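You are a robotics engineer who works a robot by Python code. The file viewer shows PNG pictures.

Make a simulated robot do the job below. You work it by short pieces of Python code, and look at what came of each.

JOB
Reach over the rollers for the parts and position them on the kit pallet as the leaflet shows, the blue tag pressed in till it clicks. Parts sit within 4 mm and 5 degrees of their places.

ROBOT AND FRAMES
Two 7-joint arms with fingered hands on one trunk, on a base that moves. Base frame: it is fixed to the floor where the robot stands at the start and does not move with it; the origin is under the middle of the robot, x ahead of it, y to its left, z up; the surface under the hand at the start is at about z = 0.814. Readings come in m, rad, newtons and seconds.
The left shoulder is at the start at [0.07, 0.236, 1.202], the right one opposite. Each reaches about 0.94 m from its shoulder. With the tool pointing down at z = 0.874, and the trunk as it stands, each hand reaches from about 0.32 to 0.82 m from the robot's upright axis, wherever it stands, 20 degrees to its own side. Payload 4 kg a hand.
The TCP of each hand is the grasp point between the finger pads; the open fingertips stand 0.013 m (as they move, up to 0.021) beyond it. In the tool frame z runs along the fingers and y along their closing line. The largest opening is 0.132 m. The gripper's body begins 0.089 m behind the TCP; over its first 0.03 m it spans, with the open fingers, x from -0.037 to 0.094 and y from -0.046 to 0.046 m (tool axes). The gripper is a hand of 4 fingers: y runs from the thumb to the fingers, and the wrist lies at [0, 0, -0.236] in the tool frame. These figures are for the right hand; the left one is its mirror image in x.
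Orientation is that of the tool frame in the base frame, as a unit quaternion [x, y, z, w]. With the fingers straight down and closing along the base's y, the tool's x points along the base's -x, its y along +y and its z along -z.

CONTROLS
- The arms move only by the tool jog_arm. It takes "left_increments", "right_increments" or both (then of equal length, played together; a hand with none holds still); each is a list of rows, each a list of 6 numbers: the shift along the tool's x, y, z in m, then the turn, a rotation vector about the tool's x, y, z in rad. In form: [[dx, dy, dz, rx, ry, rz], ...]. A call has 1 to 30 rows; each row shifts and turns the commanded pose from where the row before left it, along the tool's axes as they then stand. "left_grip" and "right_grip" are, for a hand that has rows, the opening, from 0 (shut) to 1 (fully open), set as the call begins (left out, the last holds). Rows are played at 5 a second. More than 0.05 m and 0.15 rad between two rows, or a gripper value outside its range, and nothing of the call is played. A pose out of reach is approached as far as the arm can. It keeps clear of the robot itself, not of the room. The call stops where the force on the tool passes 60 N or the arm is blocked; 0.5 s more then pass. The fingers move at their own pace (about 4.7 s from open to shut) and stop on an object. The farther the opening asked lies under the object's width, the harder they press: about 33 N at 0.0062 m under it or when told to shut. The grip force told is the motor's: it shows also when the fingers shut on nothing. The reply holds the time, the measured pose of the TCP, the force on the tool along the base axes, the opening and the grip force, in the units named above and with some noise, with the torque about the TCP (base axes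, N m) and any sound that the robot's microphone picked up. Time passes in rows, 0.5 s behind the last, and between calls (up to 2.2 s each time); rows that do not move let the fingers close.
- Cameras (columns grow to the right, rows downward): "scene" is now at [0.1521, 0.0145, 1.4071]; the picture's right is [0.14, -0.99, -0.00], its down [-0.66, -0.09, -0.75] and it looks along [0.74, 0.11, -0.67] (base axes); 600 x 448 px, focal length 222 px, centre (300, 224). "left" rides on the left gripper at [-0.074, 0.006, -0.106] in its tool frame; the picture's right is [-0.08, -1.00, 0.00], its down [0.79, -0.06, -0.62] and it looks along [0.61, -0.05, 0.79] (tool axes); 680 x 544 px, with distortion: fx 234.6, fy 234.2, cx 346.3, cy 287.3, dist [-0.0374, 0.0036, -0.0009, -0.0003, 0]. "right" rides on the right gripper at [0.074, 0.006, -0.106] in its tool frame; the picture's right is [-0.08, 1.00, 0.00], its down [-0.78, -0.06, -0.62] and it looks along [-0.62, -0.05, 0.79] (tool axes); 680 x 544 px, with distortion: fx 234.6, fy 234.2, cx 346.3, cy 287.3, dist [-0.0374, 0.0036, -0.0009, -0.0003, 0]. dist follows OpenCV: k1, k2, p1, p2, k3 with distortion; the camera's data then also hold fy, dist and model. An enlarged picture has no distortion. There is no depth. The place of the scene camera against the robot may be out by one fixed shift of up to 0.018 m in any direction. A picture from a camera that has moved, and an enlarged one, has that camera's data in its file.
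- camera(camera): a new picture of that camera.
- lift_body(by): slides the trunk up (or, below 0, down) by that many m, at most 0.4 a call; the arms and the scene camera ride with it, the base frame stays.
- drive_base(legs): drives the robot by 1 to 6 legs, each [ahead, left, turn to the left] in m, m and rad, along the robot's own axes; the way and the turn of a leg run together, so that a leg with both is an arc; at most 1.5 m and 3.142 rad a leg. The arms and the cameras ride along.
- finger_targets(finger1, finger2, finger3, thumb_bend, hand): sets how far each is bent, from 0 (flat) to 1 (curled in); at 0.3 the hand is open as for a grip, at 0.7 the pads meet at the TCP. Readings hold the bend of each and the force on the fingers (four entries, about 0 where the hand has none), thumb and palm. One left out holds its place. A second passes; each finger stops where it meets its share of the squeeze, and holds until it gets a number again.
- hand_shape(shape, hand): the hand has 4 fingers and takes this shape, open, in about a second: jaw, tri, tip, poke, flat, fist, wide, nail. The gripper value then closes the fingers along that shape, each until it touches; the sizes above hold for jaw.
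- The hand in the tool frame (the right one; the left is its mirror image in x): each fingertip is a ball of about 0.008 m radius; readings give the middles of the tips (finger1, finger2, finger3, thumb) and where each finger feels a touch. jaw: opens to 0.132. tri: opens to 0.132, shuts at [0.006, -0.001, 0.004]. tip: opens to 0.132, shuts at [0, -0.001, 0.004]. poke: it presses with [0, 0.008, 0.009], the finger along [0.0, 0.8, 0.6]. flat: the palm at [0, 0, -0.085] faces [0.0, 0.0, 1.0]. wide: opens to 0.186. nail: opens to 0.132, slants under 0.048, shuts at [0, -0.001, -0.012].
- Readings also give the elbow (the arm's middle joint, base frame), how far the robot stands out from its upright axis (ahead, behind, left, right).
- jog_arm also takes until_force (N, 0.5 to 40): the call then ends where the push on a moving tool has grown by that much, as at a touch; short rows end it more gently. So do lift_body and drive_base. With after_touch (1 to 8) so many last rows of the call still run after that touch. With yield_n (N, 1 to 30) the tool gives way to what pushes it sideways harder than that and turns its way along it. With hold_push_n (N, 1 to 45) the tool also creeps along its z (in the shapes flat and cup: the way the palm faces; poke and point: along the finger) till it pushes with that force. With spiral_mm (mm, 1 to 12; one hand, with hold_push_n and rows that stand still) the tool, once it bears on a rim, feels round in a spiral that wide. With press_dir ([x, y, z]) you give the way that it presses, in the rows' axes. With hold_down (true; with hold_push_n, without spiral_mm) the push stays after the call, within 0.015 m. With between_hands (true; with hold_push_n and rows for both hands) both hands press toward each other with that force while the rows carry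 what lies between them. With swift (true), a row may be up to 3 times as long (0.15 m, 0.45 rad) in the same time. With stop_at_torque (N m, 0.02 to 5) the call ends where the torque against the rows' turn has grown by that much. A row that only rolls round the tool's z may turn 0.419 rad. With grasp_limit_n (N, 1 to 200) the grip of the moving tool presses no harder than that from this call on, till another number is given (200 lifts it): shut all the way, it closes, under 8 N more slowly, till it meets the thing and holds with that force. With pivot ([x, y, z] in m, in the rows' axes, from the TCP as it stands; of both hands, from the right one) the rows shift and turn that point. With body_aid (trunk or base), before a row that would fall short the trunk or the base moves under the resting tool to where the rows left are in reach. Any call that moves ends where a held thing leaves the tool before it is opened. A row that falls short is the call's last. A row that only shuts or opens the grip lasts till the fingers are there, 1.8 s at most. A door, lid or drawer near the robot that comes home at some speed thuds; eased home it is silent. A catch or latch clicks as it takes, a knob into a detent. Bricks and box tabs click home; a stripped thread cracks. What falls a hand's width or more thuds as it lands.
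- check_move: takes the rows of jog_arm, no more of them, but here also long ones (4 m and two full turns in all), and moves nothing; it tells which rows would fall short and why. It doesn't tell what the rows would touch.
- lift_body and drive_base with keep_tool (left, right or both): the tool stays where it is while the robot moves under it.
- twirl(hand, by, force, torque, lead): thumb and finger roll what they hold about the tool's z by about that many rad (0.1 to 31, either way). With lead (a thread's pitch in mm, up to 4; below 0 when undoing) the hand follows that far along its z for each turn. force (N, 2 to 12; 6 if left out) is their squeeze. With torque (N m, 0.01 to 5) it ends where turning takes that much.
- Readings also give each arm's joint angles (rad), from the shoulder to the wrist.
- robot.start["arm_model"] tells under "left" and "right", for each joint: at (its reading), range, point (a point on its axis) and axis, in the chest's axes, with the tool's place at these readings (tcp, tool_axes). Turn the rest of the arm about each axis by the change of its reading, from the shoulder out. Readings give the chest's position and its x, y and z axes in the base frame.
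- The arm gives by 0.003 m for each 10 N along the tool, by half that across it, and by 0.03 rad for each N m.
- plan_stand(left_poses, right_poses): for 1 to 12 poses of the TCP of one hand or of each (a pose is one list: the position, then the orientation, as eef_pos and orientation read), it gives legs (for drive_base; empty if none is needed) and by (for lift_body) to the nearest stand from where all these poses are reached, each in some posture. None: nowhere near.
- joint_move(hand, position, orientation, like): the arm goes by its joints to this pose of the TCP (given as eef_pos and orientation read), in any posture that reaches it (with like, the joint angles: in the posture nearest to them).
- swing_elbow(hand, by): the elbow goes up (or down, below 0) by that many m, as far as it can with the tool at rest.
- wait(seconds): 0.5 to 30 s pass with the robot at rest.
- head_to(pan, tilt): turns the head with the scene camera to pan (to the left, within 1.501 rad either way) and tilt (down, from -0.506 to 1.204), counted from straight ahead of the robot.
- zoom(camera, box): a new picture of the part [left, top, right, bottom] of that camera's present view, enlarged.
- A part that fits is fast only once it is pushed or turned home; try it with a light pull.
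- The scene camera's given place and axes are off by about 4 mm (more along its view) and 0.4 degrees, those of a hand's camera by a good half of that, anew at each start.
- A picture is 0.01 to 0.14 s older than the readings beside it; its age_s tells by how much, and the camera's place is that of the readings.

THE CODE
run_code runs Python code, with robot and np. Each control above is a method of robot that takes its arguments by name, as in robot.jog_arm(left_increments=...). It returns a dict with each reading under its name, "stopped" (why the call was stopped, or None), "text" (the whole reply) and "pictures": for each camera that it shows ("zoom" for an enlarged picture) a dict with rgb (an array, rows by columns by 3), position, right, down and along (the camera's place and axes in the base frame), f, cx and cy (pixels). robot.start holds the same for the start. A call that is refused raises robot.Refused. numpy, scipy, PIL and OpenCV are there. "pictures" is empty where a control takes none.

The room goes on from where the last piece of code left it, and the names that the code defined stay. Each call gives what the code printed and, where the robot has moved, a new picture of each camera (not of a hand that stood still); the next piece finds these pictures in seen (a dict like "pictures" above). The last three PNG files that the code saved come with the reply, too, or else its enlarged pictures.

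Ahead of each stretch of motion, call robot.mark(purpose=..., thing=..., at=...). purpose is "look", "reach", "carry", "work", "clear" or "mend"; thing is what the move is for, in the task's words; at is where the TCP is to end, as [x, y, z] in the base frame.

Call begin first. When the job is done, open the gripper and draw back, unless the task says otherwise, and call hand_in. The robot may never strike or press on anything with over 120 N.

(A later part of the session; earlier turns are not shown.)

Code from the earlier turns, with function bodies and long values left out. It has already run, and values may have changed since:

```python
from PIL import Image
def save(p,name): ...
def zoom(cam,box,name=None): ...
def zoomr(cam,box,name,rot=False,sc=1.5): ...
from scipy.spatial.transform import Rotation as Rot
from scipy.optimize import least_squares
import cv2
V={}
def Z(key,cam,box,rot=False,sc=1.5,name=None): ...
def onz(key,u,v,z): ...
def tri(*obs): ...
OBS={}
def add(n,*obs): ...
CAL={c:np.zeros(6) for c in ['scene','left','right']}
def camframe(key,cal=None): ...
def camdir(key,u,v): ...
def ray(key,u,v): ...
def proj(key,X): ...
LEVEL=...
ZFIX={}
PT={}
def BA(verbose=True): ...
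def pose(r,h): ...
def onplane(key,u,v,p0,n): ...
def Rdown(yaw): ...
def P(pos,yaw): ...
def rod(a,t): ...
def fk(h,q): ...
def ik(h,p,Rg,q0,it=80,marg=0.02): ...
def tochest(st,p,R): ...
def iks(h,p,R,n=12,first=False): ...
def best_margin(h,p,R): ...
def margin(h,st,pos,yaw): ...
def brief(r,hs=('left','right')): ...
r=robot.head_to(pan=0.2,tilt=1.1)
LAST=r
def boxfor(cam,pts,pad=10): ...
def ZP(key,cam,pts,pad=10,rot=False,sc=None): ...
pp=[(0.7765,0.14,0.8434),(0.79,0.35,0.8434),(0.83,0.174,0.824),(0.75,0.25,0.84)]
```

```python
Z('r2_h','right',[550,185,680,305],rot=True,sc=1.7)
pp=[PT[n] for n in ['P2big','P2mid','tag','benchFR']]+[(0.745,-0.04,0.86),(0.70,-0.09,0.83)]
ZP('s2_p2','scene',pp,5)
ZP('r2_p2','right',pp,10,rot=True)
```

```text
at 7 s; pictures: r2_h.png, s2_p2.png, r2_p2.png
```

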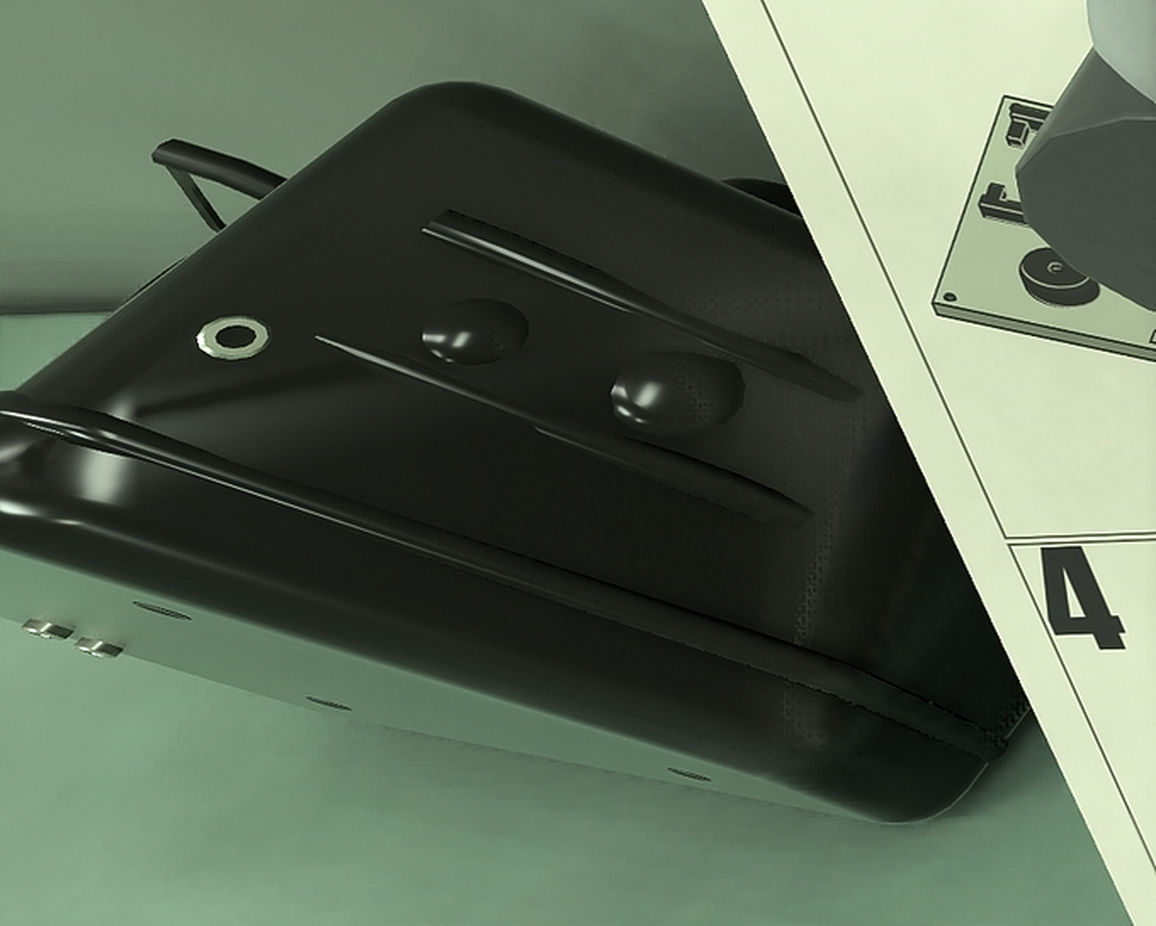

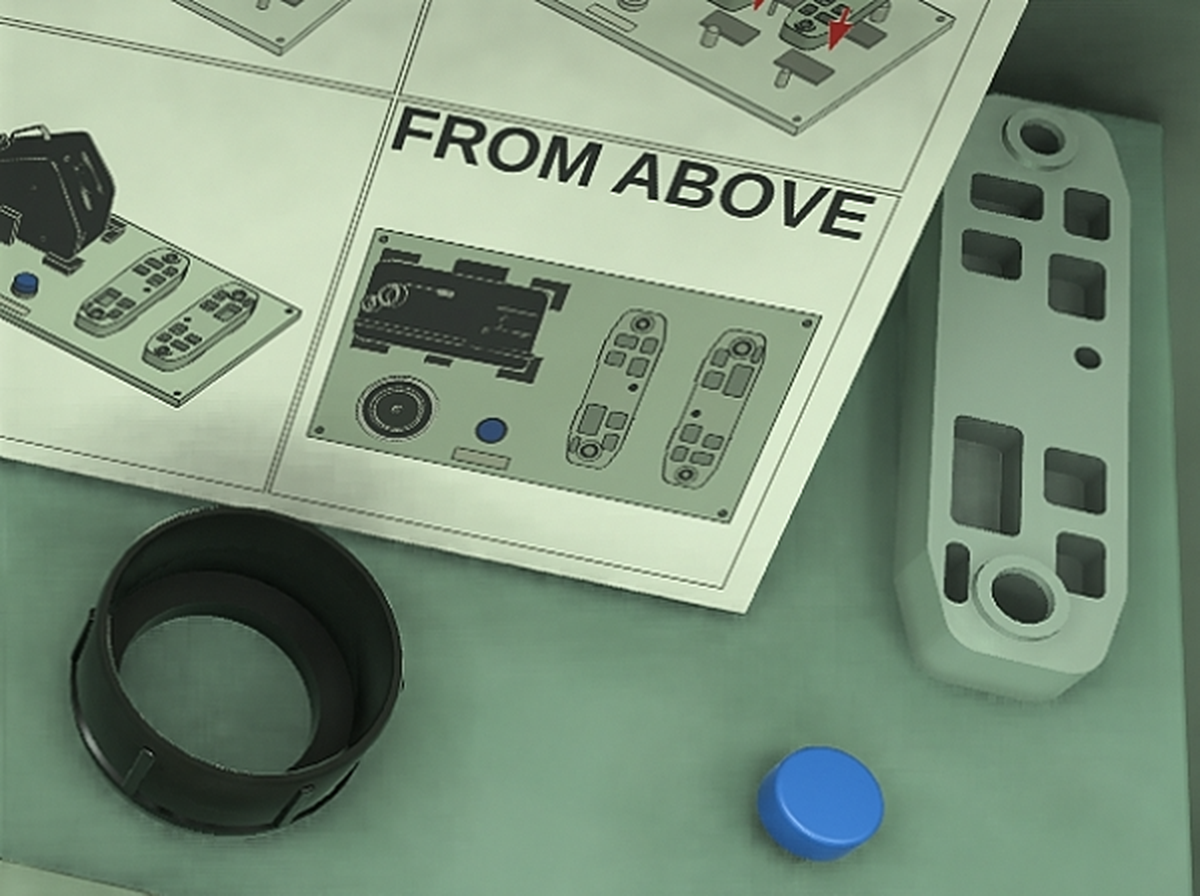

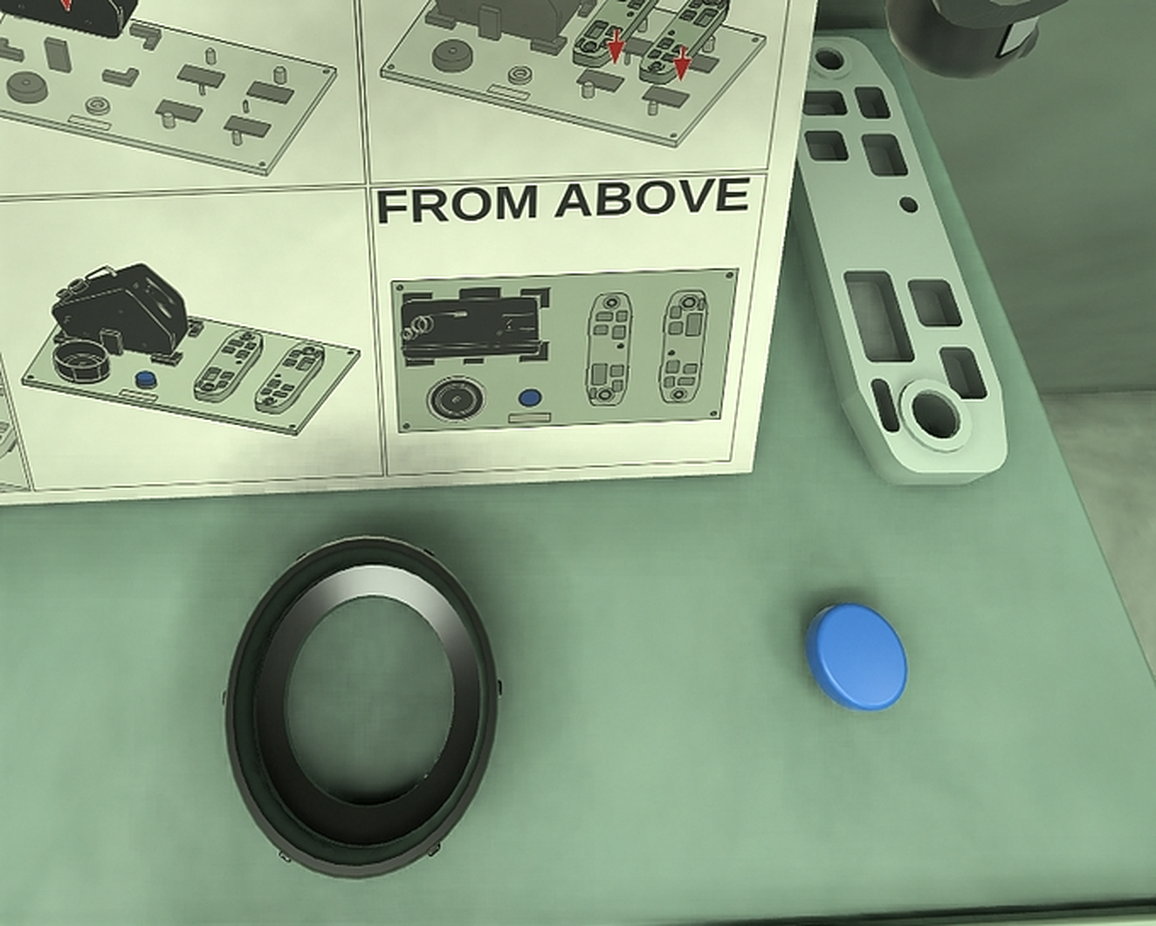

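```python
def addv(key,**kw):
    for n,(u,v) in kw.items(): add(n,(key,u,v))
addv('s2_pins',scrFR=(1085,105),Af=(591,85),Bf=(906,176),As=(568,330),Bs=(784,440),An=(423,608),Bn=(771,723),sock=(93,524),
 p3a=(488,155),p3b=(662,197),p3c=(460,242),p3d=(638,286),p4a=(796,230),p4b=(975,273),p4c=(773,319),p4d=(955,364),p1a=(400,428),p1b=(583,475),p1c=(369,524),p1d=(556,574),p2a=(724,512),p2b=(913,561),p2c=(698,612),p2d=(891,663))
addv('l2_pins',scrFR=(1082,160),scrNR=(777,783),Af=(487,261),Bf=(864,321),As=(485,496),Bs=(702,560),An=(378,702),Bn=(680,737),sock=(61,649),p3c=(344,386),p3d=(538,407),p4c=(683,422),p4d=(872,442),p1c=(304,612),p1d=(476,629),p2c=(606,641),p2d=(774,657))
addv('s2_left',scrFL=(369,90),scrNL=(9,824),post=(275,719),sock=(616,820),Af=(1131,366))
addv('s2_p1',P1mid=(194,401),P1big=(928,555),P1s=(557,411),lfBL=(931,375),lfBLi=(973,357),P1c1=(306,312),P1c2=(924,434),P1c3=(220,529),P1c4=(850,659))
addv('l2_p1',P1mid=(175,470),P1big=(964,580),P1s=(558,421),lfBL=(945,245),lfBLi=(1000,228),P1c1=(247,303),P1c2=(951,396),P1c3=(261,638),P1c4=(888,712))
addv('r2_p1',P1mid=(130,501),P1big=(949,454),P1s=(580,381),lfBL=(1057,185),lfBLi=(1087,163),P1c1=(326,334),P1c2=(981,290),P1c3=(106,675),P1c4=(842,620))
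addv('s_p1',P1big=(906,409),P1s=(554,313),lfBL=(917,315),lfBLi=(956,292))
addv('r_p1',P1mid=(490,455),P1c3=(487,609),P1c1=(703,328))
addv('r2_h',h_eye=(233,337),h_d1=(162,610),h_d2=(329,703),h_d3=(689,773),h_n1=(40,630),h_n2=(94,648))
addv('s_h',h_d3=(652,673)); addv('r_h',h_n1=(514,594),h_n2=(544,632))
addv('s2_p2',P2mid=(1041,135),P2s=(1088,357),P2big=(1023,595),tag=(828,795),lfBR=(747,612),lfd1=(807,324),lfd2=(723,513),lfd3=(384,239),lfd4=(319,430))
addv('r2_p2',P2mid=(829,58),P2s=(908,204),P2big=(937,414),tag=(860,657),lfBR=(752,472),lfd1=(730,275),lfd2=(714,413),lfd3=(400,287),lfd4=(406,427))
for k in ['s2_pins','s2_left','s2_p1','l2_pins','l2_p1','r2_p1','r2_h']: print(k,V[k]['position'],V[k]['along'],V[k]['right'])
import re
CAL['shift']=np.zeros(3); GRP={}; ODO={}
def grp(k): return V[k].get('grp') or k.split('_')[0]
def stand(k): return V[k].get('stand', 0 if grp(k) in('s','l','r') else 1)
def camframe(key,cal=None,G=None,O=None):
    cal=cal or CAL; G=GRP if G is None else G; O=ODO if O is None else O
    p=V[key]; c=cal[p['cam']]+G.get(grp(key),0)
    if 'R0' not in p:
        R=np.stack([p['right'],p['down'],p['along']],1); U,_,Vt=np.linalg.svd(R); p['R0']=U@Vt
    R=p['R0']; o=np.array(p['position'])+R@c[:3]
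    if p['cam']=='scene': o=o+cal['shift']
    w=c[3:]; R=R@(np.eye(3)+np.array([[0,-w[2],w[1]],[w[2],0,-w[0]],[-w[1],w[0],0]]))
    od=O.get(stand(key))
    if od is not None:
        Q=np.array([[1,-od[2],0],[od[2],1,0],[0,0,1]]); c0=np.array([.28,.06,0]); o=Q@(o-c0)+c0+[od[0],od[1],0]; R=Q@R
    return o,R
def BA(verbose=True,odo=1e-5,show=None):
    names=[n for n in OBS if len(OBS[n])>=2]; cams=['scene','left','right']
    keys=sorted(set(k for n in names for k,_,_ in OBS[n])); gs=sorted(set(map(grp,keys))); sts=sorted(set(map(stand,keys))-{0})
    I=np.array([i for i,n in enumerate(names) for o in OBS[n]]); K=np.array([keys.index(o[0]) for n in names for o in OBS[n]]); D=np.array([camdir(*o) for n in names for o in OBS[n]])
    n1=21+6*len(gs); n2=n1+3*len(sts)
    x0=np.concatenate([CAL[c] for c in cams]+[CAL['shift']]+[GRP.get(g,np.zeros(6)) for g in gs]+[np.zeros(3) for s in sts]+[tri(*OBS[n])[0] for n in names])
    LV=[[names.index(n) for n in g if n in names] for g in LEVEL]
    def unpack(x):
        cal={c:x[6*i:6*i+6] for i,c in enumerate(cams)}; cal['shift']=x[18:21]
        return cal,{g:x[21+6*i:27+6*i] for i,g in enumerate(gs)},{s:x[n1+3*i:n1+3*i+3] for i,s in enumerate(sts)},x[n2:].reshape(-1,3)
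    def res(x,det=False):
        cal,G,O,X=unpack(x); fr=[camframe(k,cal,G,O) for k in keys]
        o=np.array([f[0] for f in fr])[K]; R=np.array([f[1] for f in fr])[K]
        e=np.einsum('ni,nij->nj',X[I]-o,R); L=np.linalg.norm(e,axis=1,keepdims=True); e=e/L-D
        if det: return np.linalg.norm(e*L,axis=1)*1000
        r=[(e/np.hypot(0.0003,0.0002/L)).ravel(),cal['scene']/np.array([.002,.002,.004,.004,.004,.004]),cal['shift']/.01]
        for c in ['left','right']: r.append(cal[c]/np.array([.0013,.0013,.0022,.0025,.0025,.0025]))
        for g in gs: r.append(G[g]/np.array([.0002]*3+[.0004]*3))
        for s in sts: r.append(O[s]/odo)
        for g in LV: z=X[g,2]; r.append((z-z.mean())/0.0002)
        for n,(z,s) in ZFIX.items(): r.append([(X[names.index(n),2]-z)/s])
        return np.concatenate(r)
    s=least_squares(res,x0,loss='soft_l1',f_scale=2.,x_scale=0.001,max_nfev=25)
    cal,G,O,X=unpack(s.x); CAL.update(cal); GRP.update(G); ODO.update(O)
    for i,n in enumerate(names): PT[n]=X[i]
    print({c:np.round(CAL[c]*1000,1) for c in CAL},'odo',{k:np.round(v*1000,1) for k,v in O.items()},'cost',round(s.cost,1),'n',len(I))
    if verbose:
        dd=res(s.x,True)
        for i,n in enumerate(names):
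            if show is None or any(n.startswith(a) for a in show): print(n,PT[n],' '.join('%s:%.1f'%(grp(keys[k]),e) for k,e in zip(K[I==i],dd[I==i])))
LEVEL[3]=['P2big','P2mid','P1big','P1mid']; LEVEL+= [['P2s','P1s','P1c1','P1c2','P1c3','P1c4'],['lfBL','lfBR']]
BA(False,odo=0.005); BA()
```

```text
s2_pins [0.4068 0.0688 1.5646] [ 0.4446  0.0679 -0.8932] [ 0.1501 -0.9887 -0.0004]
s2_left [0.4068 0.0688 1.5646] [ 0.4446  0.0679 -0.8932] [ 0.1501 -0.9887 -0.0004]
s2_p1 [0.4068 0.0688 1.5646] [ 0.4446  0.0679 -0.8932] [ 0.1501 -0.9887 -0.0004]
l2_pins [0.8043 0.2427 1.2054] [-0.6186 -0.0174 -0.7855] [ 0.0261 -0.9996  0.0015]
l2_p1 [0.8043 0.2427 1.2054] [-0.6186 -0.0174 -0.7855] [ 0.0261 -0.9996  0.0015]
r2_p1 [ 0.7343 -0.1133  1.2301] [ 0.6097 -0.0797 -0.7887] [ 0.1278  0.9918 -0.0015]
r2_h [ 0.7343 -0.1133  1.2301] [ 0.6097 -0.0797 -0.7887] [ 0.1278  0.9918 -0.0015]
{'scene': array([ 0.2, -1.2,  7.3,  4. , -3.5,  1.9]), 'left': array([-0.2, -0.2, -4.9,  0.3,  3.1, -5.2]), 'right': array([-0.2, -1.3,  0. , -1.7,  1.3,  2.3]), 'shift': array([11.2, -4.9, -6.3])} odo {1: array([ 0. , -0.7,  1. ])} cost 117.6 n 209
{'scene': array([ 0.3, -1.4,  7.3,  3.9, -4.1,  1.2]), 'left': array([-0.2, -0.1, -4.8,  0.4,  3.4, -6.2]), 'right': array([-0.2, -1.1,  0.2, -1.7,  1.9,  1.7]), 'shift': array([11. , -5.2, -6.4])} odo {1: array([ 0., -0.,  0.])} cost 120.5 n 209
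scrNR [0.4095 0.0399 0.8342] s:0.2 r:0.3 l:0.2 l2:0.3
scrFR [0.6562 0.018  0.8342] s:0.3 r:0.1 s2:0.2 l2:0.1
Bn [0.4532 0.0901 0.8559] s:0.2 r:0.2 l:0.2 s2:0.3 l2:0.7
An [0.4675 0.1962 0.8562] s:0.4 r:0.1 l:0.6 s2:0.5 l2:0.1
Bf [0.6172 0.0737 0.8562] s:0.2 l:0.1 s2:0.1 l2:0.1
Af [0.6316 0.1795 0.8559] s:0.1 r:1.8 s2:0.3 l2:0.2 s2:0.3
As [0.5538 0.1706 0.8555] s:0.5 r:0.3 l:0.7 s2:0.4 l2:0.1
Bs [0.5311 0.0992 0.8554] s:0.2 r:0.6 l:0.5 s2:0.0 l2:0.5
p1a [0.5194 0.2194 0.837 ] s:0.1 r:0.2 l:0.2 s2:0.2
p1b [0.5143 0.1601 0.8369] s:0.3 r:0.2 l:0.1 s2:0.1
p1c [0.49   0.2219 0.8369] s:0.4 r:0.2 l:0.2 s2:0.3 l2:0.1
p1d [0.4848 0.1626 0.8369] s:0.4 r:0.4 l:0.1 s2:0.2 l2:0.4
p2a [0.5101 0.1153 0.8368] s:0.4 r:0.3 l:0.4 s2:0.3
p2b [0.505  0.0556 0.8368] s:0.3 r:0.3 l:0.0 s2:0.3
p2c [0.4807 0.1176 0.8369] s:0.6 r:0.2 l:0.4 s2:0.2 l2:0.1
p2d [0.4755 0.058  0.837 ] s:0.5 r:0.4 l:0.1 s2:0.3 l2:0.2
p3a [0.609  0.2115 0.837 ] s:0.3 r:0.3 l:0.1 s2:0.1
p3b [0.6039 0.1523 0.837 ] s:0.1 r:0.2 l:0.0 s2:0.3
p3c [0.5793 0.2141 0.8368] s:0.5 r:0.2 l:0.2 s2:0.2 l2:0.2
p3d [0.5742 0.1547 0.8369] s:0.3 r:0.3 l:0.4 s2:0.4 l2:0.1
p4a [0.5997 0.1071 0.837 ] s:0.3 r:0.5 l:0.0 s2:0.3
p4b [0.5946 0.0477 0.837 ] s:0.1 r:0.3 l:0.1 s2:0.2
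p4c [0.5701 0.1097 0.8367] s:0.4 r:0.1 l:0.3 s2:0.2 l2:0.1
p4d [0.5649 0.0503 0.8369] s:0.3 r:0.3 l:0.2 s2:0.1 l2:0.4
scrNL [0.449  0.4862 0.8342] s:0.1 l:0.1 s2:0.3
scrFL [0.6962 0.464  0.8342] s:0.4 r:0.3 s2:0.0
post [0.4882 0.4085 0.8545] s:0.1 l:0.0 s2:0.1
sock [0.477  0.3039 0.8436] s:0.0 l:0.3 r:0.1 s2:0.1 l2:0.1 s2:0.1
h_eye [0.9483 0.2976 0.9665] s:0.2 r:0.1 r2:0.1
h_d1 [0.9152 0.3256 0.9289] s:0.1 r:0.1 r2:0.1
h_d2 [0.9341 0.3876 0.8491] s:0.1 r:0.1 r2:0.1
h_pipe [0.9993 0.3466 0.9645] s:0.0 r:0.0
P2s [ 0.8884 -0.3417  0.8413] s:0.1 r:0.1 s2:0.1 r2:0.1
P2big [ 0.803  -0.3132  0.844 ] s:0.1 r:0.2 s2:0.2 r2:0.4
P2mid [ 0.9664 -0.3348  0.8439] s:0.4 r:0.4 s2:0.4 r2:0.1
tag [ 0.7336 -0.2551  0.8416] s:0.3 r:0.6 s2:0.2 r2:0.5
lfBR [ 0.7953 -0.2423  0.8251] s:0.0 r:0.1 s2:0.3 r2:0.1
lfd1 [ 0.8442 -0.2287  0.9079] s:0.1 r:0.0 s2:0.2 r2:0.1
lfd2 [ 0.8125 -0.226   0.8522] s:0.1 r:0.1 s2:0.1 r2:0.1
benchFR [ 0.99   -0.3854  0.8235] s:0.0 r:0.0
P1mid [0.7917 0.33   0.8439] s2:0.1 l2:0.2 r2:0.1 r:0.1
P1big [0.7783 0.1655 0.844 ] s2:0.2 l2:0.2 r2:0.0 s:0.3
P1s [0.8023 0.252  0.8413] s2:0.1 l2:0.1 r2:0.0 s:0.2
lfBL [0.8325 0.1756 0.8251] s2:0.1 l2:0.1 r2:0.2 s:0.4
lfBLi [0.8351 0.1663 0.8308] s2:0.1 l2:0.0 r2:0.1 s:0.1
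P1c1 [0.8186 0.3127 0.8413] s2:0.3 l2:0.1 r2:0.2 r:0.2
P1c2 [0.8089 0.1729 0.8412] s2:1.0 l2:0.2 r2:0.1
P1c3 [0.7627 0.3166 0.8414] s2:0.5 l2:0.3 r2:0.1 r:0.1
P1c4 [0.7529 0.1773 0.8413] s2:0.5 l2:0.2 r2:0.2
h_d3 [0.9065 0.2968 0.8491] r2:0.0 s:0.1
h_n1 [0.94   0.4118 0.8851] r2:0.1 r:0.1
h_n2 [0.9415 0.416  0.8726] r2:0.0 r:0.0
lfd3 [ 0.8549 -0.1135  0.9074] s2:0.1 r2:0.0
lfd4 [ 0.8224 -0.1103  0.8525] s2:0.1 r2:0.1
at 7 s; pictures: none, as the robot has not moved
```

```python
OBS['Af']=[o for o in OBS['Af'] if o[0]!='r_pins']
d1=PT['scrNL']-PT['scrNR']+PT['scrFL']-PT['scrFR']; d2=PT['scrFR']-PT['scrNR']+PT['scrFL']-PT['scrNL']
print(np.degrees(np.arctan2(-d1[0],d1[1])),np.degrees(np.arctan2(d2[1],d2[0])))
PYAW=-5.1
def Rz(a): return Rot.from_euler('z',a,degrees=True).as_matrix()
RP=Rz(PYAW); OP=np.mean([PT[n] for n in['scrNL','scrNR','scrFL','scrFR']],0)-RP@[.124,.224,0]; OP[2]=0
def pal(X): return (np.array(X)-OP)@RP
def unpal(X): return OP+np.array(X)@RP.T
for n in ['An','As','Af','Bn','Bs','Bf','sock','post']: print(n,pal(PT[n]))
def zat(key,u,v,xy):
    o,d=ray(key,u,v); t=(np.array(xy[:2])-o[:2])@d[:2]/(d[:2]@d[:2]); return o+t*d
print('plate bottom',zat('r_p1',592,686,PT['P1c3']))
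HY=-16.9; RH=Rz(HY); OH=PT['h_d3'].copy(); OH[2]=0
def hou(X): return (np.array(X)-OH)@RH
def ortho(key,O,ex,ey,rx,ry,S=4000,grid=0.01):
    xs=np.arange(rx[0],rx[1],np.sign(rx[1]-rx[0])/S); ys=np.arange(ry[0],ry[1],np.sign(ry[1]-ry[0])/S)
    X=np.array(O)+xs[None,:,None]*np.array(ex)+ys[:,None,None]*np.array(ey)
    uv=proj(key,X).astype(np.float32)-0.5
    im=cv2.remap(np.array(V[key]['im']),uv[...,0],uv[...,1],cv2.INTER_CUBIC)
    im=(255*(im/255.)**0.6).astype(np.uint8)
    if grid:
        ov=im.copy()
        for g in np.arange(np.ceil(min(rx)/grid),np.floor(max(rx)/grid)+1)*grid:
            u=int(round(abs(g-rx[0])*S)); cv2.line(ov,(u,0),(u,im.shape[0]),(255,0,0),1); cv2.putText(im,'%d'%round(g*1000),(u+1,10),0,0.35,(255,255,0),1); cv2.putText(ov,'%d'%round(g*1000),(u+1,10),0,0.35,(255,255,0),1)
        for g in np.arange(np.ceil(min(ry)/grid),np.floor(max(ry)/grid)+1)*grid:
            v=int(round(abs(g-ry[0])*S)); cv2.line(ov,(0,v),(im.shape[1],v),(255,0,0),1); cv2.putText(im,'%d'%round(g*1000),(0,v-1),0,0.35,(255,255,0),1); cv2.putText(ov,'%d'%round(g*1000),(0,v-1),0,0.35,(255,255,0),1)
        im=cv2.addWeighted(im,.7,ov,.3,0)
    return im
Image.fromarray(ortho('s_h',OH+RH[:,0]*0.008,RH[:,1],[0,0,1],(0.17,-0.07),(1.0,0.80))).save('o1.png')
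Image.fromarray(ortho('r_h',OH+RH[:,0]*0.008,RH[:,1],[0,0,1],(0.17,-0.07),(1.0,0.80))).save('o2.png')
Image.fromarray(ortho('s2_left',OP+[0,0,.8435],RP[:,1],RP[:,0],(0.47,0.22),(0.26,0.09),S=4500)).save('o3.png')
```

```text
-5.096820629601471 -5.0994450076299565
An [0.044  0.1609 0.8562]
As [0.1322 0.143  0.8555]
Af [0.209  0.1588 0.8559]
Bn [0.0392 0.0539 0.8559]
Bs [0.116  0.0699 0.8554]
Bf [0.204  0.0521 0.8562]
sock [0.0439 0.2689 0.8436]
post [0.0458 0.3741 0.8545]
plate bottom [0.7621 0.317  0.8204]
at 7 s; pictures: o1.png, o2.png, o3.png
```

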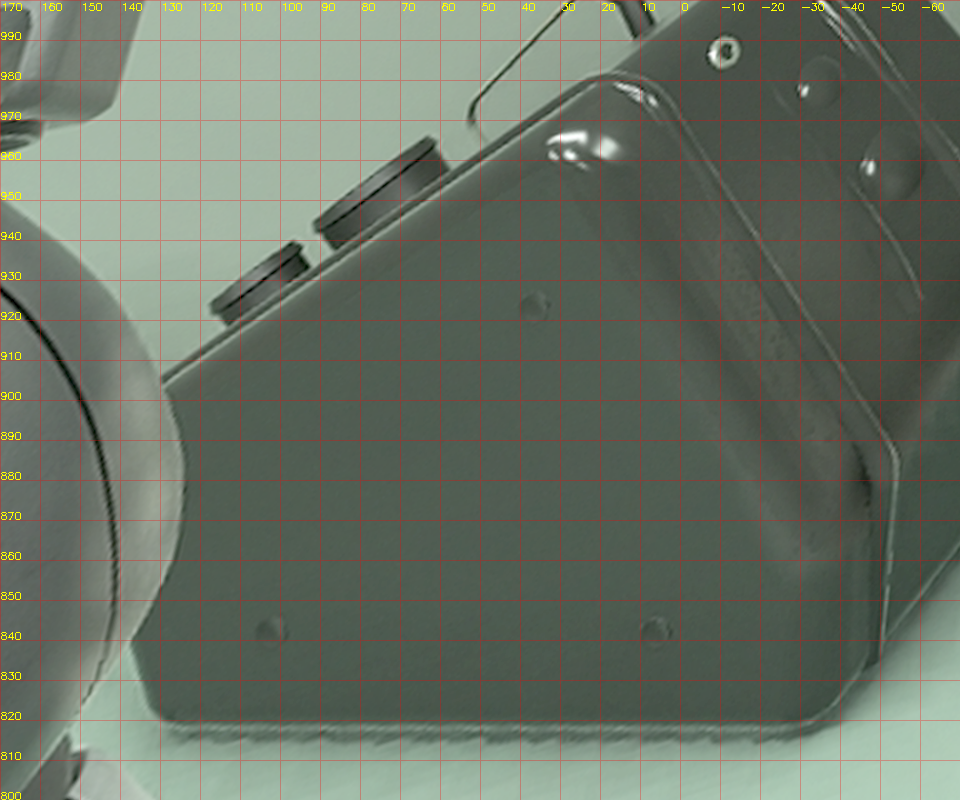

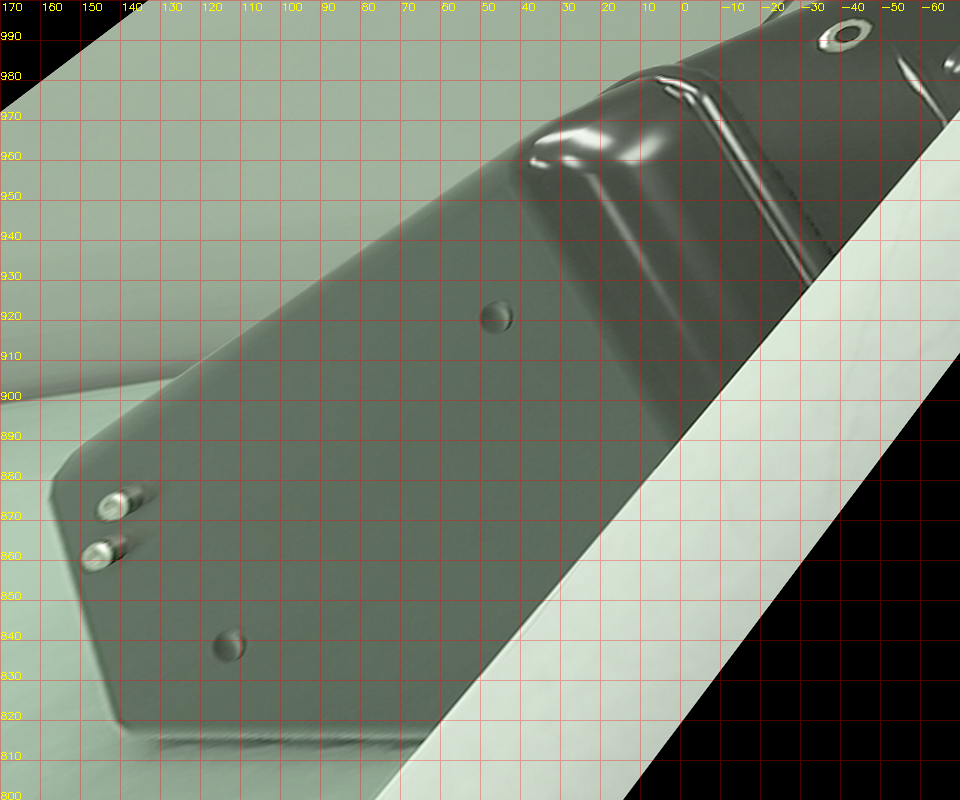

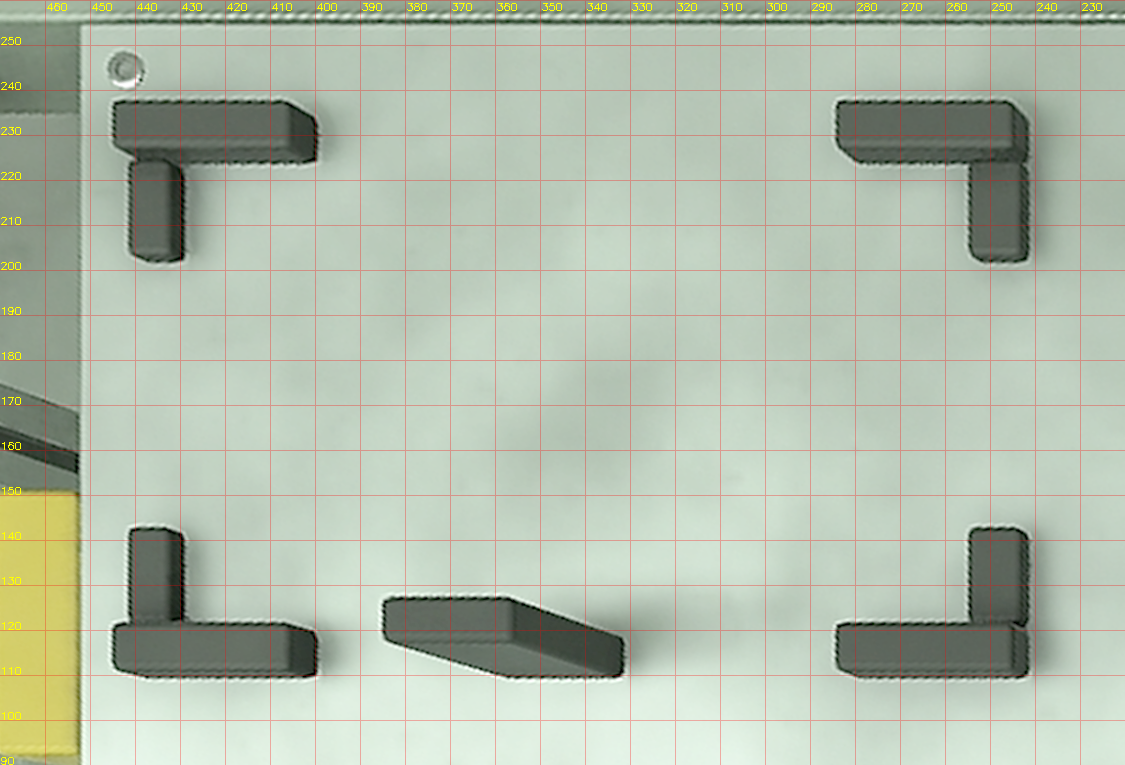

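```python
print('bracket',hou(onplane('r2_h',755,180,OH+RH[:,0]*.117,RH[:,0])),hou(onplane('r2_h',755,180,OH+RH[:,1]*.015,RH[:,1])))
print('far apex',hou(onplane('r2_h',455,83,OH+RH[:,1]*.026,RH[:,1])))
print('bench far',pal(onz('r_h',200,493,.8205)),pal(onz('s_h',1000,506,.8205)),pal(onz('r2_h',50,314,.8205)),'wall',pal(onz('r_all',760,528,0)))
def path(p0,R0,wps,v=0.035,w=0.13,blend=0.03,ease=True):
    # wps: list of (pos,R); returns list of poses, one per row, corners rounded
    Ps=[np.array(p0,float)]+[np.array(p,float) for p,_ in wps]; Rs=[R0]+[R for _,R in wps]
    dp=[];dr=[]
    for i in range(len(wps)):
        d=Ps[i+1]-Ps[i]; rv=Rot.from_matrix(Rs[i+1]@Rs[i].T).as_rotvec()
        n=max(1,int(np.ceil(40*max(np.linalg.norm(d)/v,np.linalg.norm(rv)/w))))
        dp+=[d/n]*n; dr+=[rv/n]*n
    dp=np.array(dp);dr=np.array(dr)
    k=max(1,int(40*2*blend/v)) if ease else 1
    ker=np.ones(k)/k
    dp=np.stack([np.convolve(dp[:,j],ker) for j in range(3)],1); dr=np.stack([np.convolve(dr[:,j],ker) for j in range(3)],1)
    N=len(dp); n=int(np.ceil(N/40)); idx=np.round(np.linspace(0,N,n+1)).astype(int)
    out=[];p=Ps[0].copy();R=R0.copy()
    for a,b in zip(idx[:-1],idx[1:]):
        p=p+dp[a:b].sum(0); R=Rot.from_rotvec(dr[a:b].sum(0)).as_matrix()@R; out.append((p,R))
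    out[-1]=(Ps[-1],Rs[-1])
    return out
def rows_of(p0,R0,poses):
    rows=[]
    for p,R in poses:
        rows.append([float(x) for x in np.r_[R0.T@(p-p0),Rot.from_matrix(R0.T@R).as_rotvec()]]); p0,R0=p,R
    return rows
def plan(h,wps,**kw):
    p0,R0=pose(LAST,h); return rows_of(p0,R0,path(p0,R0,wps,**kw))
def jog(h,rows,grip=None,quiet=False,**kw):
    global LAST
    a={h+'_increments':rows}
    if grip is not None: a[h+'_grip']=grip
    LAST=robot.jog_arm(**a,**kw)
    if not quiet: brief(LAST,(h,))
    return LAST
def chk(h,wps):
    p0,R0=pose(LAST,h)
    print(robot.check_move(**{h+'_increments':rows_of(p0,R0,[(np.array(p,float),R) for p,R in wps])})['text'])
GH=OH+RH@[0.0495,0.040,0.945]; print(GH,pal(GH+RH[:,0]*.085))
NH=unpal([0.1745,0.2997+0.04,0.945+0.013]); print(NH)
up=lambda z:np.array([0,0,z])
chk('left',[(GH+up(.075),Rdown(HY+90)),(GH,Rdown(HY+90)),(GH+up(.05),Rdown(HY+90)),(NH+up(.06),Rdown(PYAW+90)),(NH,Rdown(PYAW+90))])
```

```text
bracket [0.117  0.0386 0.9062] [0.109  0.015  0.9221]
far apex [0.0967 0.026  0.9688]
bench far [0.6206 0.656  0.8205] [0.6205 0.2439 0.8205] [0.6223 0.6015 0.8205] wall [ 0.6299 -0.871   0.    ]
[0.9655 0.3207 0.945 ] [0.6122 0.3117 0.945 ]
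[0.6133 0.3628 0.958 ]
every row is in reach
left fingertips at the last pose, as now bent (base frame): [[0.54, 0.392, 0.954], [0.538, 0.369, 0.954], [0.536, 0.346, 0.954], [0.687, 0.355, 0.955]]
at 7 s; pictures: scene
```

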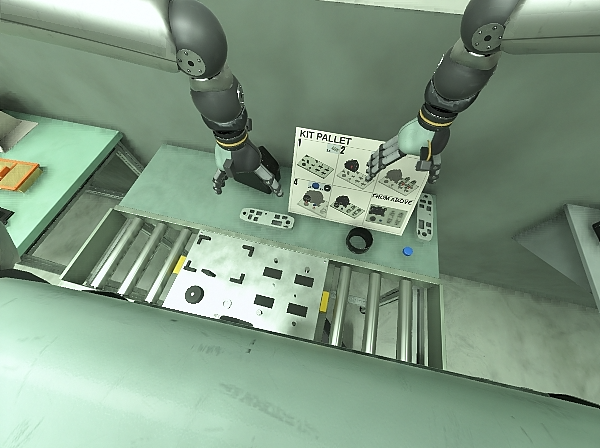

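```python
robot.mark(purpose='reach',thing='black housing',at=[float(x) for x in GH])
rows=plan('left',[(GH+up(.085)-RH[:,0]*.003,Rdown(HY+90)),(GH+up(.06),Rdown(HY+90))],blend=0.025); print(len(rows))
r=jog('left',rows,grip=0.95)
print(r['left_fingertips'],r['left_bend'])
Z('l3_h','left',[130,30,580,400],sc=1.7)
ZP('s3_h','scene',[GH+up(.12),PT['h_n2']+[0,.03,0],PT['h_d3']+[-.02,-.06,-.03]],5)
```

```text
13
t 10.7 stopped None base [0.2809, 0.0605, -0.051] chest [0.2859, 0.0599, 1.391]
left [0.964  0.3202 1.0063] rpy [-0.16 -0.02 73.17] F [0.8, -0.4, 0.2] T [0.02, 0.01, -0.01] w 0.1254 gf 0.0 ff [0.0, 0.0, 0.0, 0.0, 0.0, 0.0] q [1.679, 0.44, -2.145, 0.99, -1.161, 0.361, -1.216]
   left joints allow a turn about the tool's z of : [1.92, -4.363]
[[-0.0226, 0.0712, 0.0053], [0.0001, 0.0705, 0.0053], [0.0229, 0.071, 0.0055], [0.0003, -0.0718, 0.0046]] [0.32, 0.32, 0.32, 0.32]
at 11 s; pictures: scene, left, l3_h.png, s3_h.png
```

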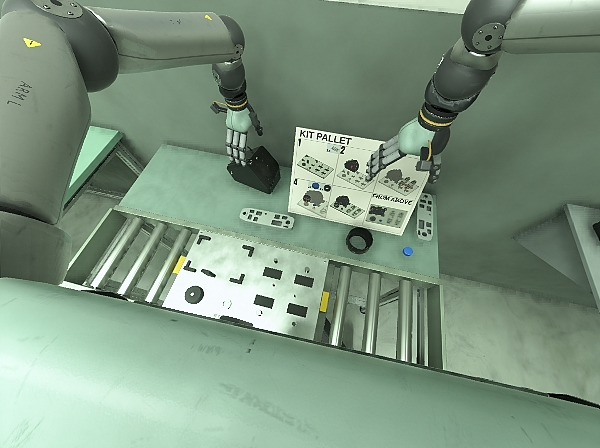

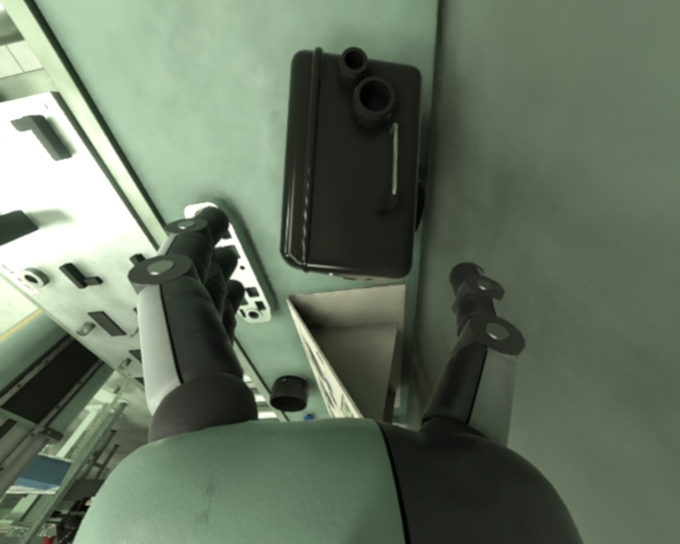

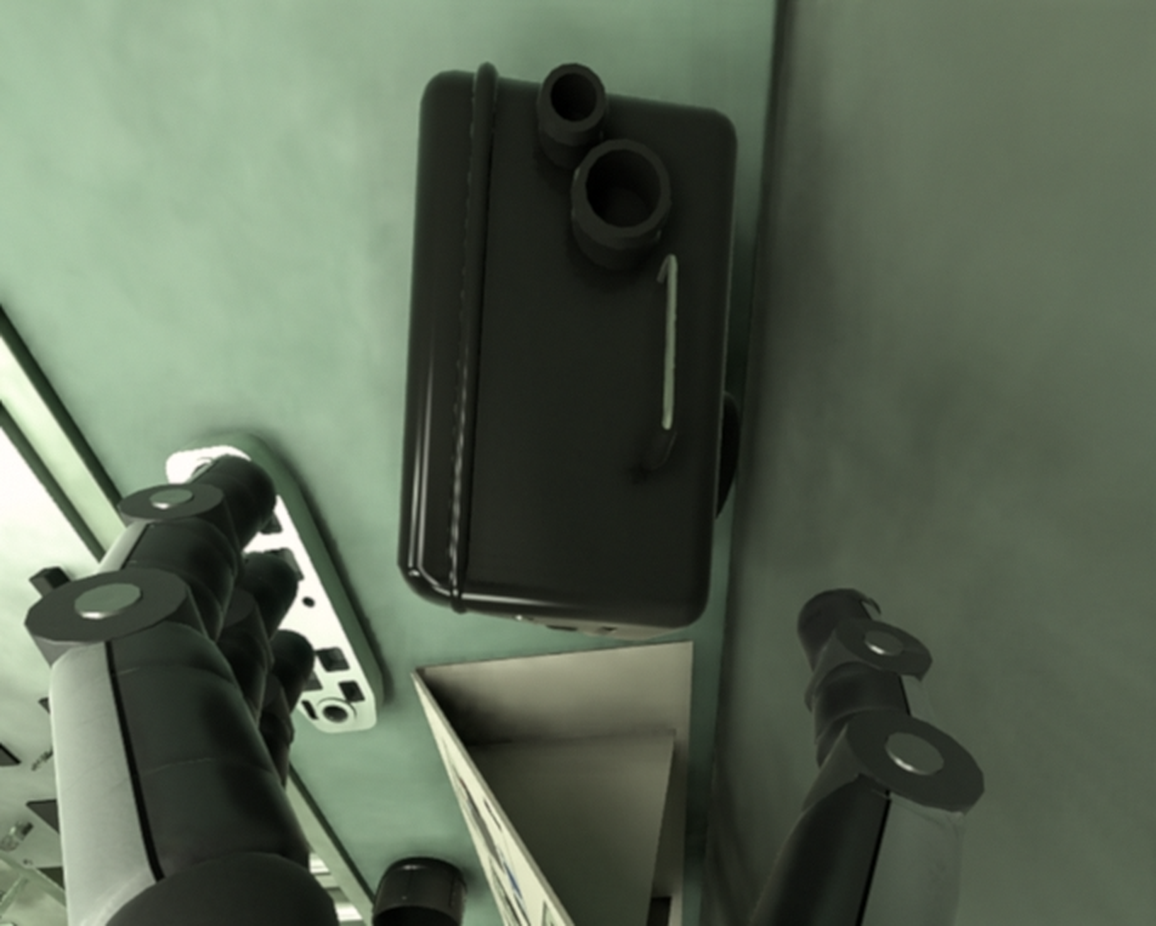

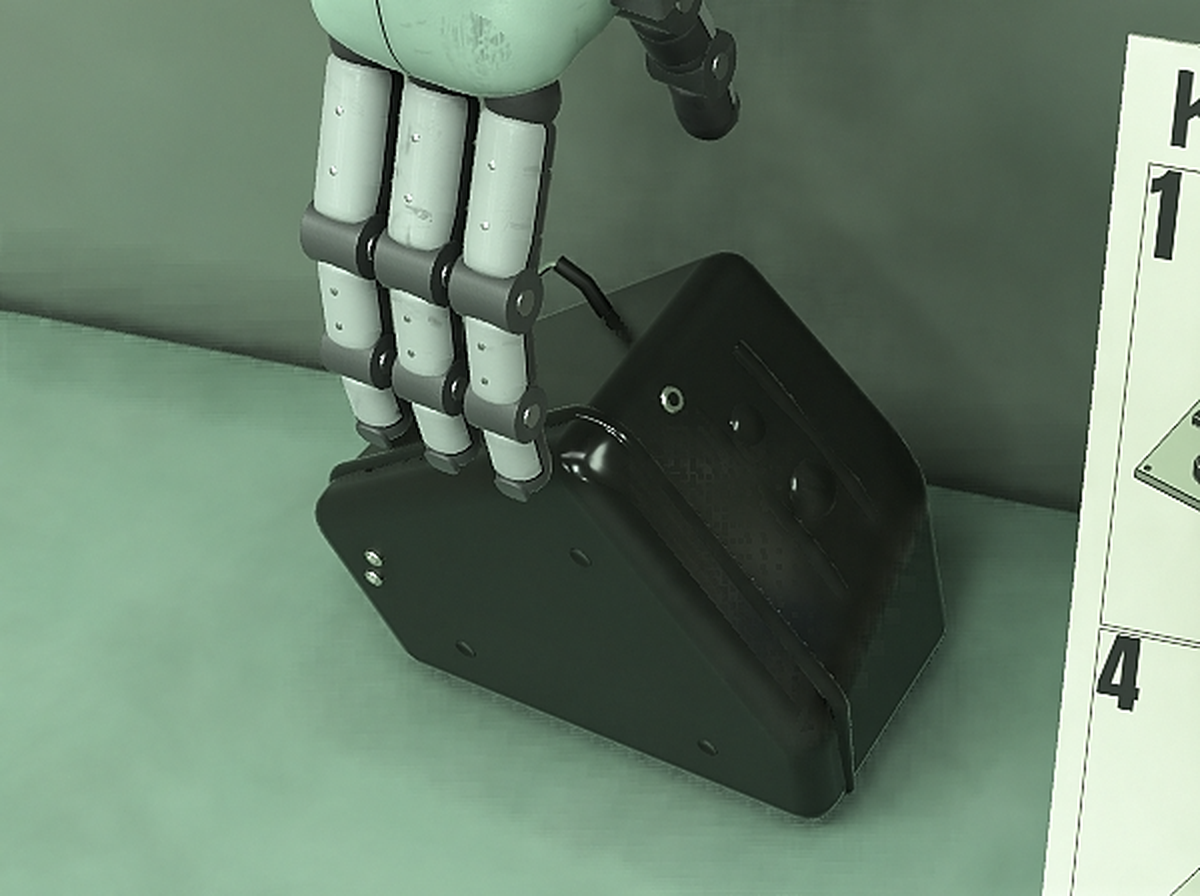

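```python
print('pipe',proj('l3_h',PT['h_pipe']),'eye',proj('s3_h',PT['h_eye']),proj('s3_h',PT['h_d1']),proj('s3_h',PT['h_d2']),proj('s3_h',PT['h_d3']))
print('edges',hou(onz('l3_h',398,560,.96)),hou(onz('l3_h',710,590,.96)),hou(onz('l3_h',420,110,.89)),hou(onz('l3_h',737,150,.89)))
print('boss',hou(onplane('l3_h',739,450,OH+RH[:,0]*.117,RH[:,0])))
e=hou(onz('l3_h',398,560,.96))[0]+hou(onz('l3_h',710,590,.96))[0]
assert abs(e/2-0.0495)<0.004
rows=plan('left',[(GH,Rdown(HY+90))],v=0.02,blend=0.015)
r=jog('left',rows)
if r['stopped'] is None and max(map(abs,r['left_ft_force']))<4:
    r=jog('left',[[0]*6]*2,grip=0.0)
    print(r['text'])
```

```text
pipe [666.6269 431.1161] eye [671.7571 399.0159] [578.8975 557.3225] [464.7238 648.4889] [706.5872 746.2784]
edges [-0.0006  0.0272  0.96  ] [0.1003 0.0247 0.96  ] [-0.      0.1375  0.89  ] [0.0949 0.137  0.89  ]
boss [0.117  0.0532 0.9035]
t 12.2 stopped None base [0.2809, 0.0605, -0.051] chest [0.2857, 0.0599, 1.391]
left [0.9655 0.3197 0.9464] rpy [-0.09  0.07 73.01] F [0.1, 0.0, -0.7] T [0.03, -0.02, -0.04] w 0.1254 gf 0.1 ff [0.0, 0.0, 0.0, 0.0, 0.0, 0.0] q [1.562, 0.389, -2.164, 0.876, -1.08, 0.36, -1.234]
   left joints allow a turn about the tool's z of : [1.92, -4.712]
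t 14.2 stopped None base [0.2809, 0.0605, -0.051] chest [0.2861, 0.0597, 1.391]
left [0.9649 0.3195 0.9464] rpy [ 0.07  0.09 73.01] F [0.9, 0.3, -0.4] T [0.01, 0.14, 0.0] w 0.0925 gf 33.5 ff [12.0, 12.0, 12.0, 0.0, 36.8, 0.0] q [1.56, 0.384, -2.166, 0.866, -1.082, 0.367, -1.237]
   left_mean force : [-0.3, 0.0, 0.0]
   left_touch : [[-0.0234, 0.0485, 0.0045], [-0.0005, 0.0493, 0.0048], [0.0226, 0.0489, 0.0047], [0.0009, -0.0512, 0.0026]]
   right_mean force : [0.07, 0.08, -0.13]
   left joints allow a turn about the tool's z of : [1.92, -4.712]
time: 14.2
left_eef_pos: [0.9649, 0.3195, 0.9464]
left_orientation: [-0.595, 0.804, 0.0, -0.001]
left_ft_force: [0.9, 0.3, -0.4]
left_mean force: [-0.3, 0.0, 0.0]
left_wrist_torque: [0.01, 0.14, 0.0]
left_gripper_width: 0.0925
left_gripper_force: 33.5
left_shape: jaw
left_bend: [0.42, 0.42, 0.42, 0.42]
left_finger forces: [12.0, 12.0, 12.0, 0.0, 36.8, 0.0]
left_fingertips: [[-0.0225, 0.0544, 0.0051], [-0.0005, 0.0541, 0.0049], [0.0227, 0.054, 0.0048], [0.0009, -0.057, 0.0046]]
left_touch: [[-0.0234, 0.0485, 0.0045], [-0.0005, 0.0493, 0.0048], [0.0226, 0.0489, 0.0047], [0.0009, -0.0512, 0.0026]]
left_joint angles: [1.56, 0.384, -2.166, 0.866, -1.082, 0.367, -1.237]
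left_elbow: [0.6989, 0.3811, 1.3695]
right_eef_pos: [0.8085, -0.1252, 1.1249]
right_orientation: [0.026, 1.0, 0.0, -0.002]
right_ft_force: [0.4, 0.3, -0.5]
right_mean force: [0.07, 0.08, -0.13]
right_wrist_torque: [0.0, -0.02, 0.0]
right_gripper_width: 0.1319
right_gripper_force: 0.1
right_shape: jaw
right_bend: [0.3, 0.3, 0.3, 0.3]
right_finger forces: [0.0, 0.1, 0.0, 0.1, 0.1, 0.1]
right_fingertips: [[0.0226, 0.074, 0.0048], [0.0007, 0.074, 0.0049], [-0.0227, 0.0738, 0.0048], [-0.0001, -0.0752, 0.0045]]
right_joint angles: [2.044, 0.492, -2.101, 1.78, -1.197, 0.342, 1.243]
right_elbow: [0.6224, -0.3339, 1.5198]
left joints allow a turn about the tool's z of: [1.92, -4.712]
trunk travel left (down, up): [-0.871, 0.069]
robot x, y, heading: [0.2809, 0.0605, -0.051]
stands out: [0.75, 0.288, 0.423, 0.454]
chest position: [0.2861, 0.0597, 1.391]
chest axes: [[0.9987, -0.05, -0.0047], [0.05, 0.9987, -0.0001], [0.0047, -0.0001, 1.0]]
head pan, tilt: [0.201, 1.101]
at 14 s; pictures: scene, left
```

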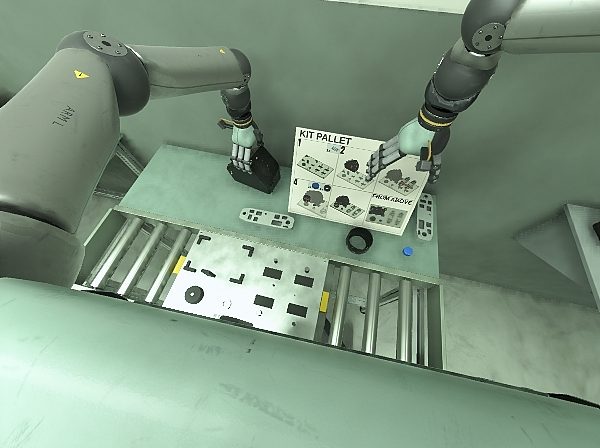

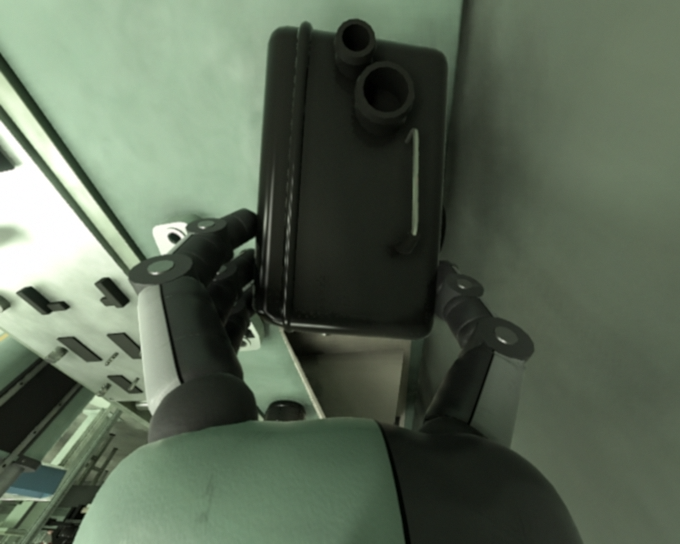

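```python
GRASP_H=pose(LAST,'left')
Z('l4_h','left',[200,10,520,350],sc=1.7,name='tmp.png')
ZP('s4_h','scene',[GH+up(.06),PT['h_n2']+[0,.03,0],PT['h_d3']+[-.02,-.06,-.03]],5)
robot.mark(purpose='carry',thing='black housing',at=[float(x) for x in NH])
p0,R0=GRASP_H
rows=plan('left',[(p0+up(.03),R0),(p0+up(.055)+[-.02,0,0],R0)],v=0.015,blend=0.012)
r=jog('left',rows)
Z('l5_h','left',[200,10,520,350],sc=1.7,name='tmp.png')
Image.blend(V['l4_h']['im'],V['l5_h']['im'],.5).save('blend.png')
ZP('s5_h','scene',[GH+up(.11),PT['h_n2']+[0,.03,0.05],PT['h_d3']+[-.04,-.06,.02]],5)
def carried(X,g,now): return now[0]+now[1]@g[1].T@(np.array(X)-g[0])
for n in ['h_eye','h_d1','h_d2','h_d3','h_n1']: print(n,proj('s4_h',PT[n]),proj('s5_h',carried(PT[n],GRASP_H,pose(LAST,'left'))))
```

```text
t 15.8 stopped None base [0.2808, 0.0605, -0.051] chest [0.2862, 0.0603, 1.391]
left [0.9447 0.3196 1.0013] rpy [-0.18  0.14 73.07] F [0.9, -0.7, -4.1] T [-0.02, 0.01, -0.01] w 0.0918 gf 32.9 ff [12.2, 12.3, 12.4, 0.1, 36.9, 0.0] q [1.684, 0.506, -2.108, 1.117, -1.166, 0.293, -1.171]
   left_touch : [[-0.0234, 0.0491, 0.0054], [0.0, 0.0486, 0.005], [0.0239, 0.0487, 0.0054], [0.0002, -0.0515, 0.0029]]
   left joints allow a turn about the tool's z of : [2.094, -4.363]
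h_eye [686.7268 288.7225] [659.1693 300.2299]
h_d1 [573.2745 482.2475] [552.7469 488.3972]
h_d2 [433.8267 593.6607] [427.1754 601.6871]
h_d3 [729.4668 713.1683] [707.1577 713.5449]
h_n1 [319.5924 481.395 ] [315.7944 493.04  ]
at 16 s; pictures: scene, left, tmp.png, blend.png, s5_h.png
```

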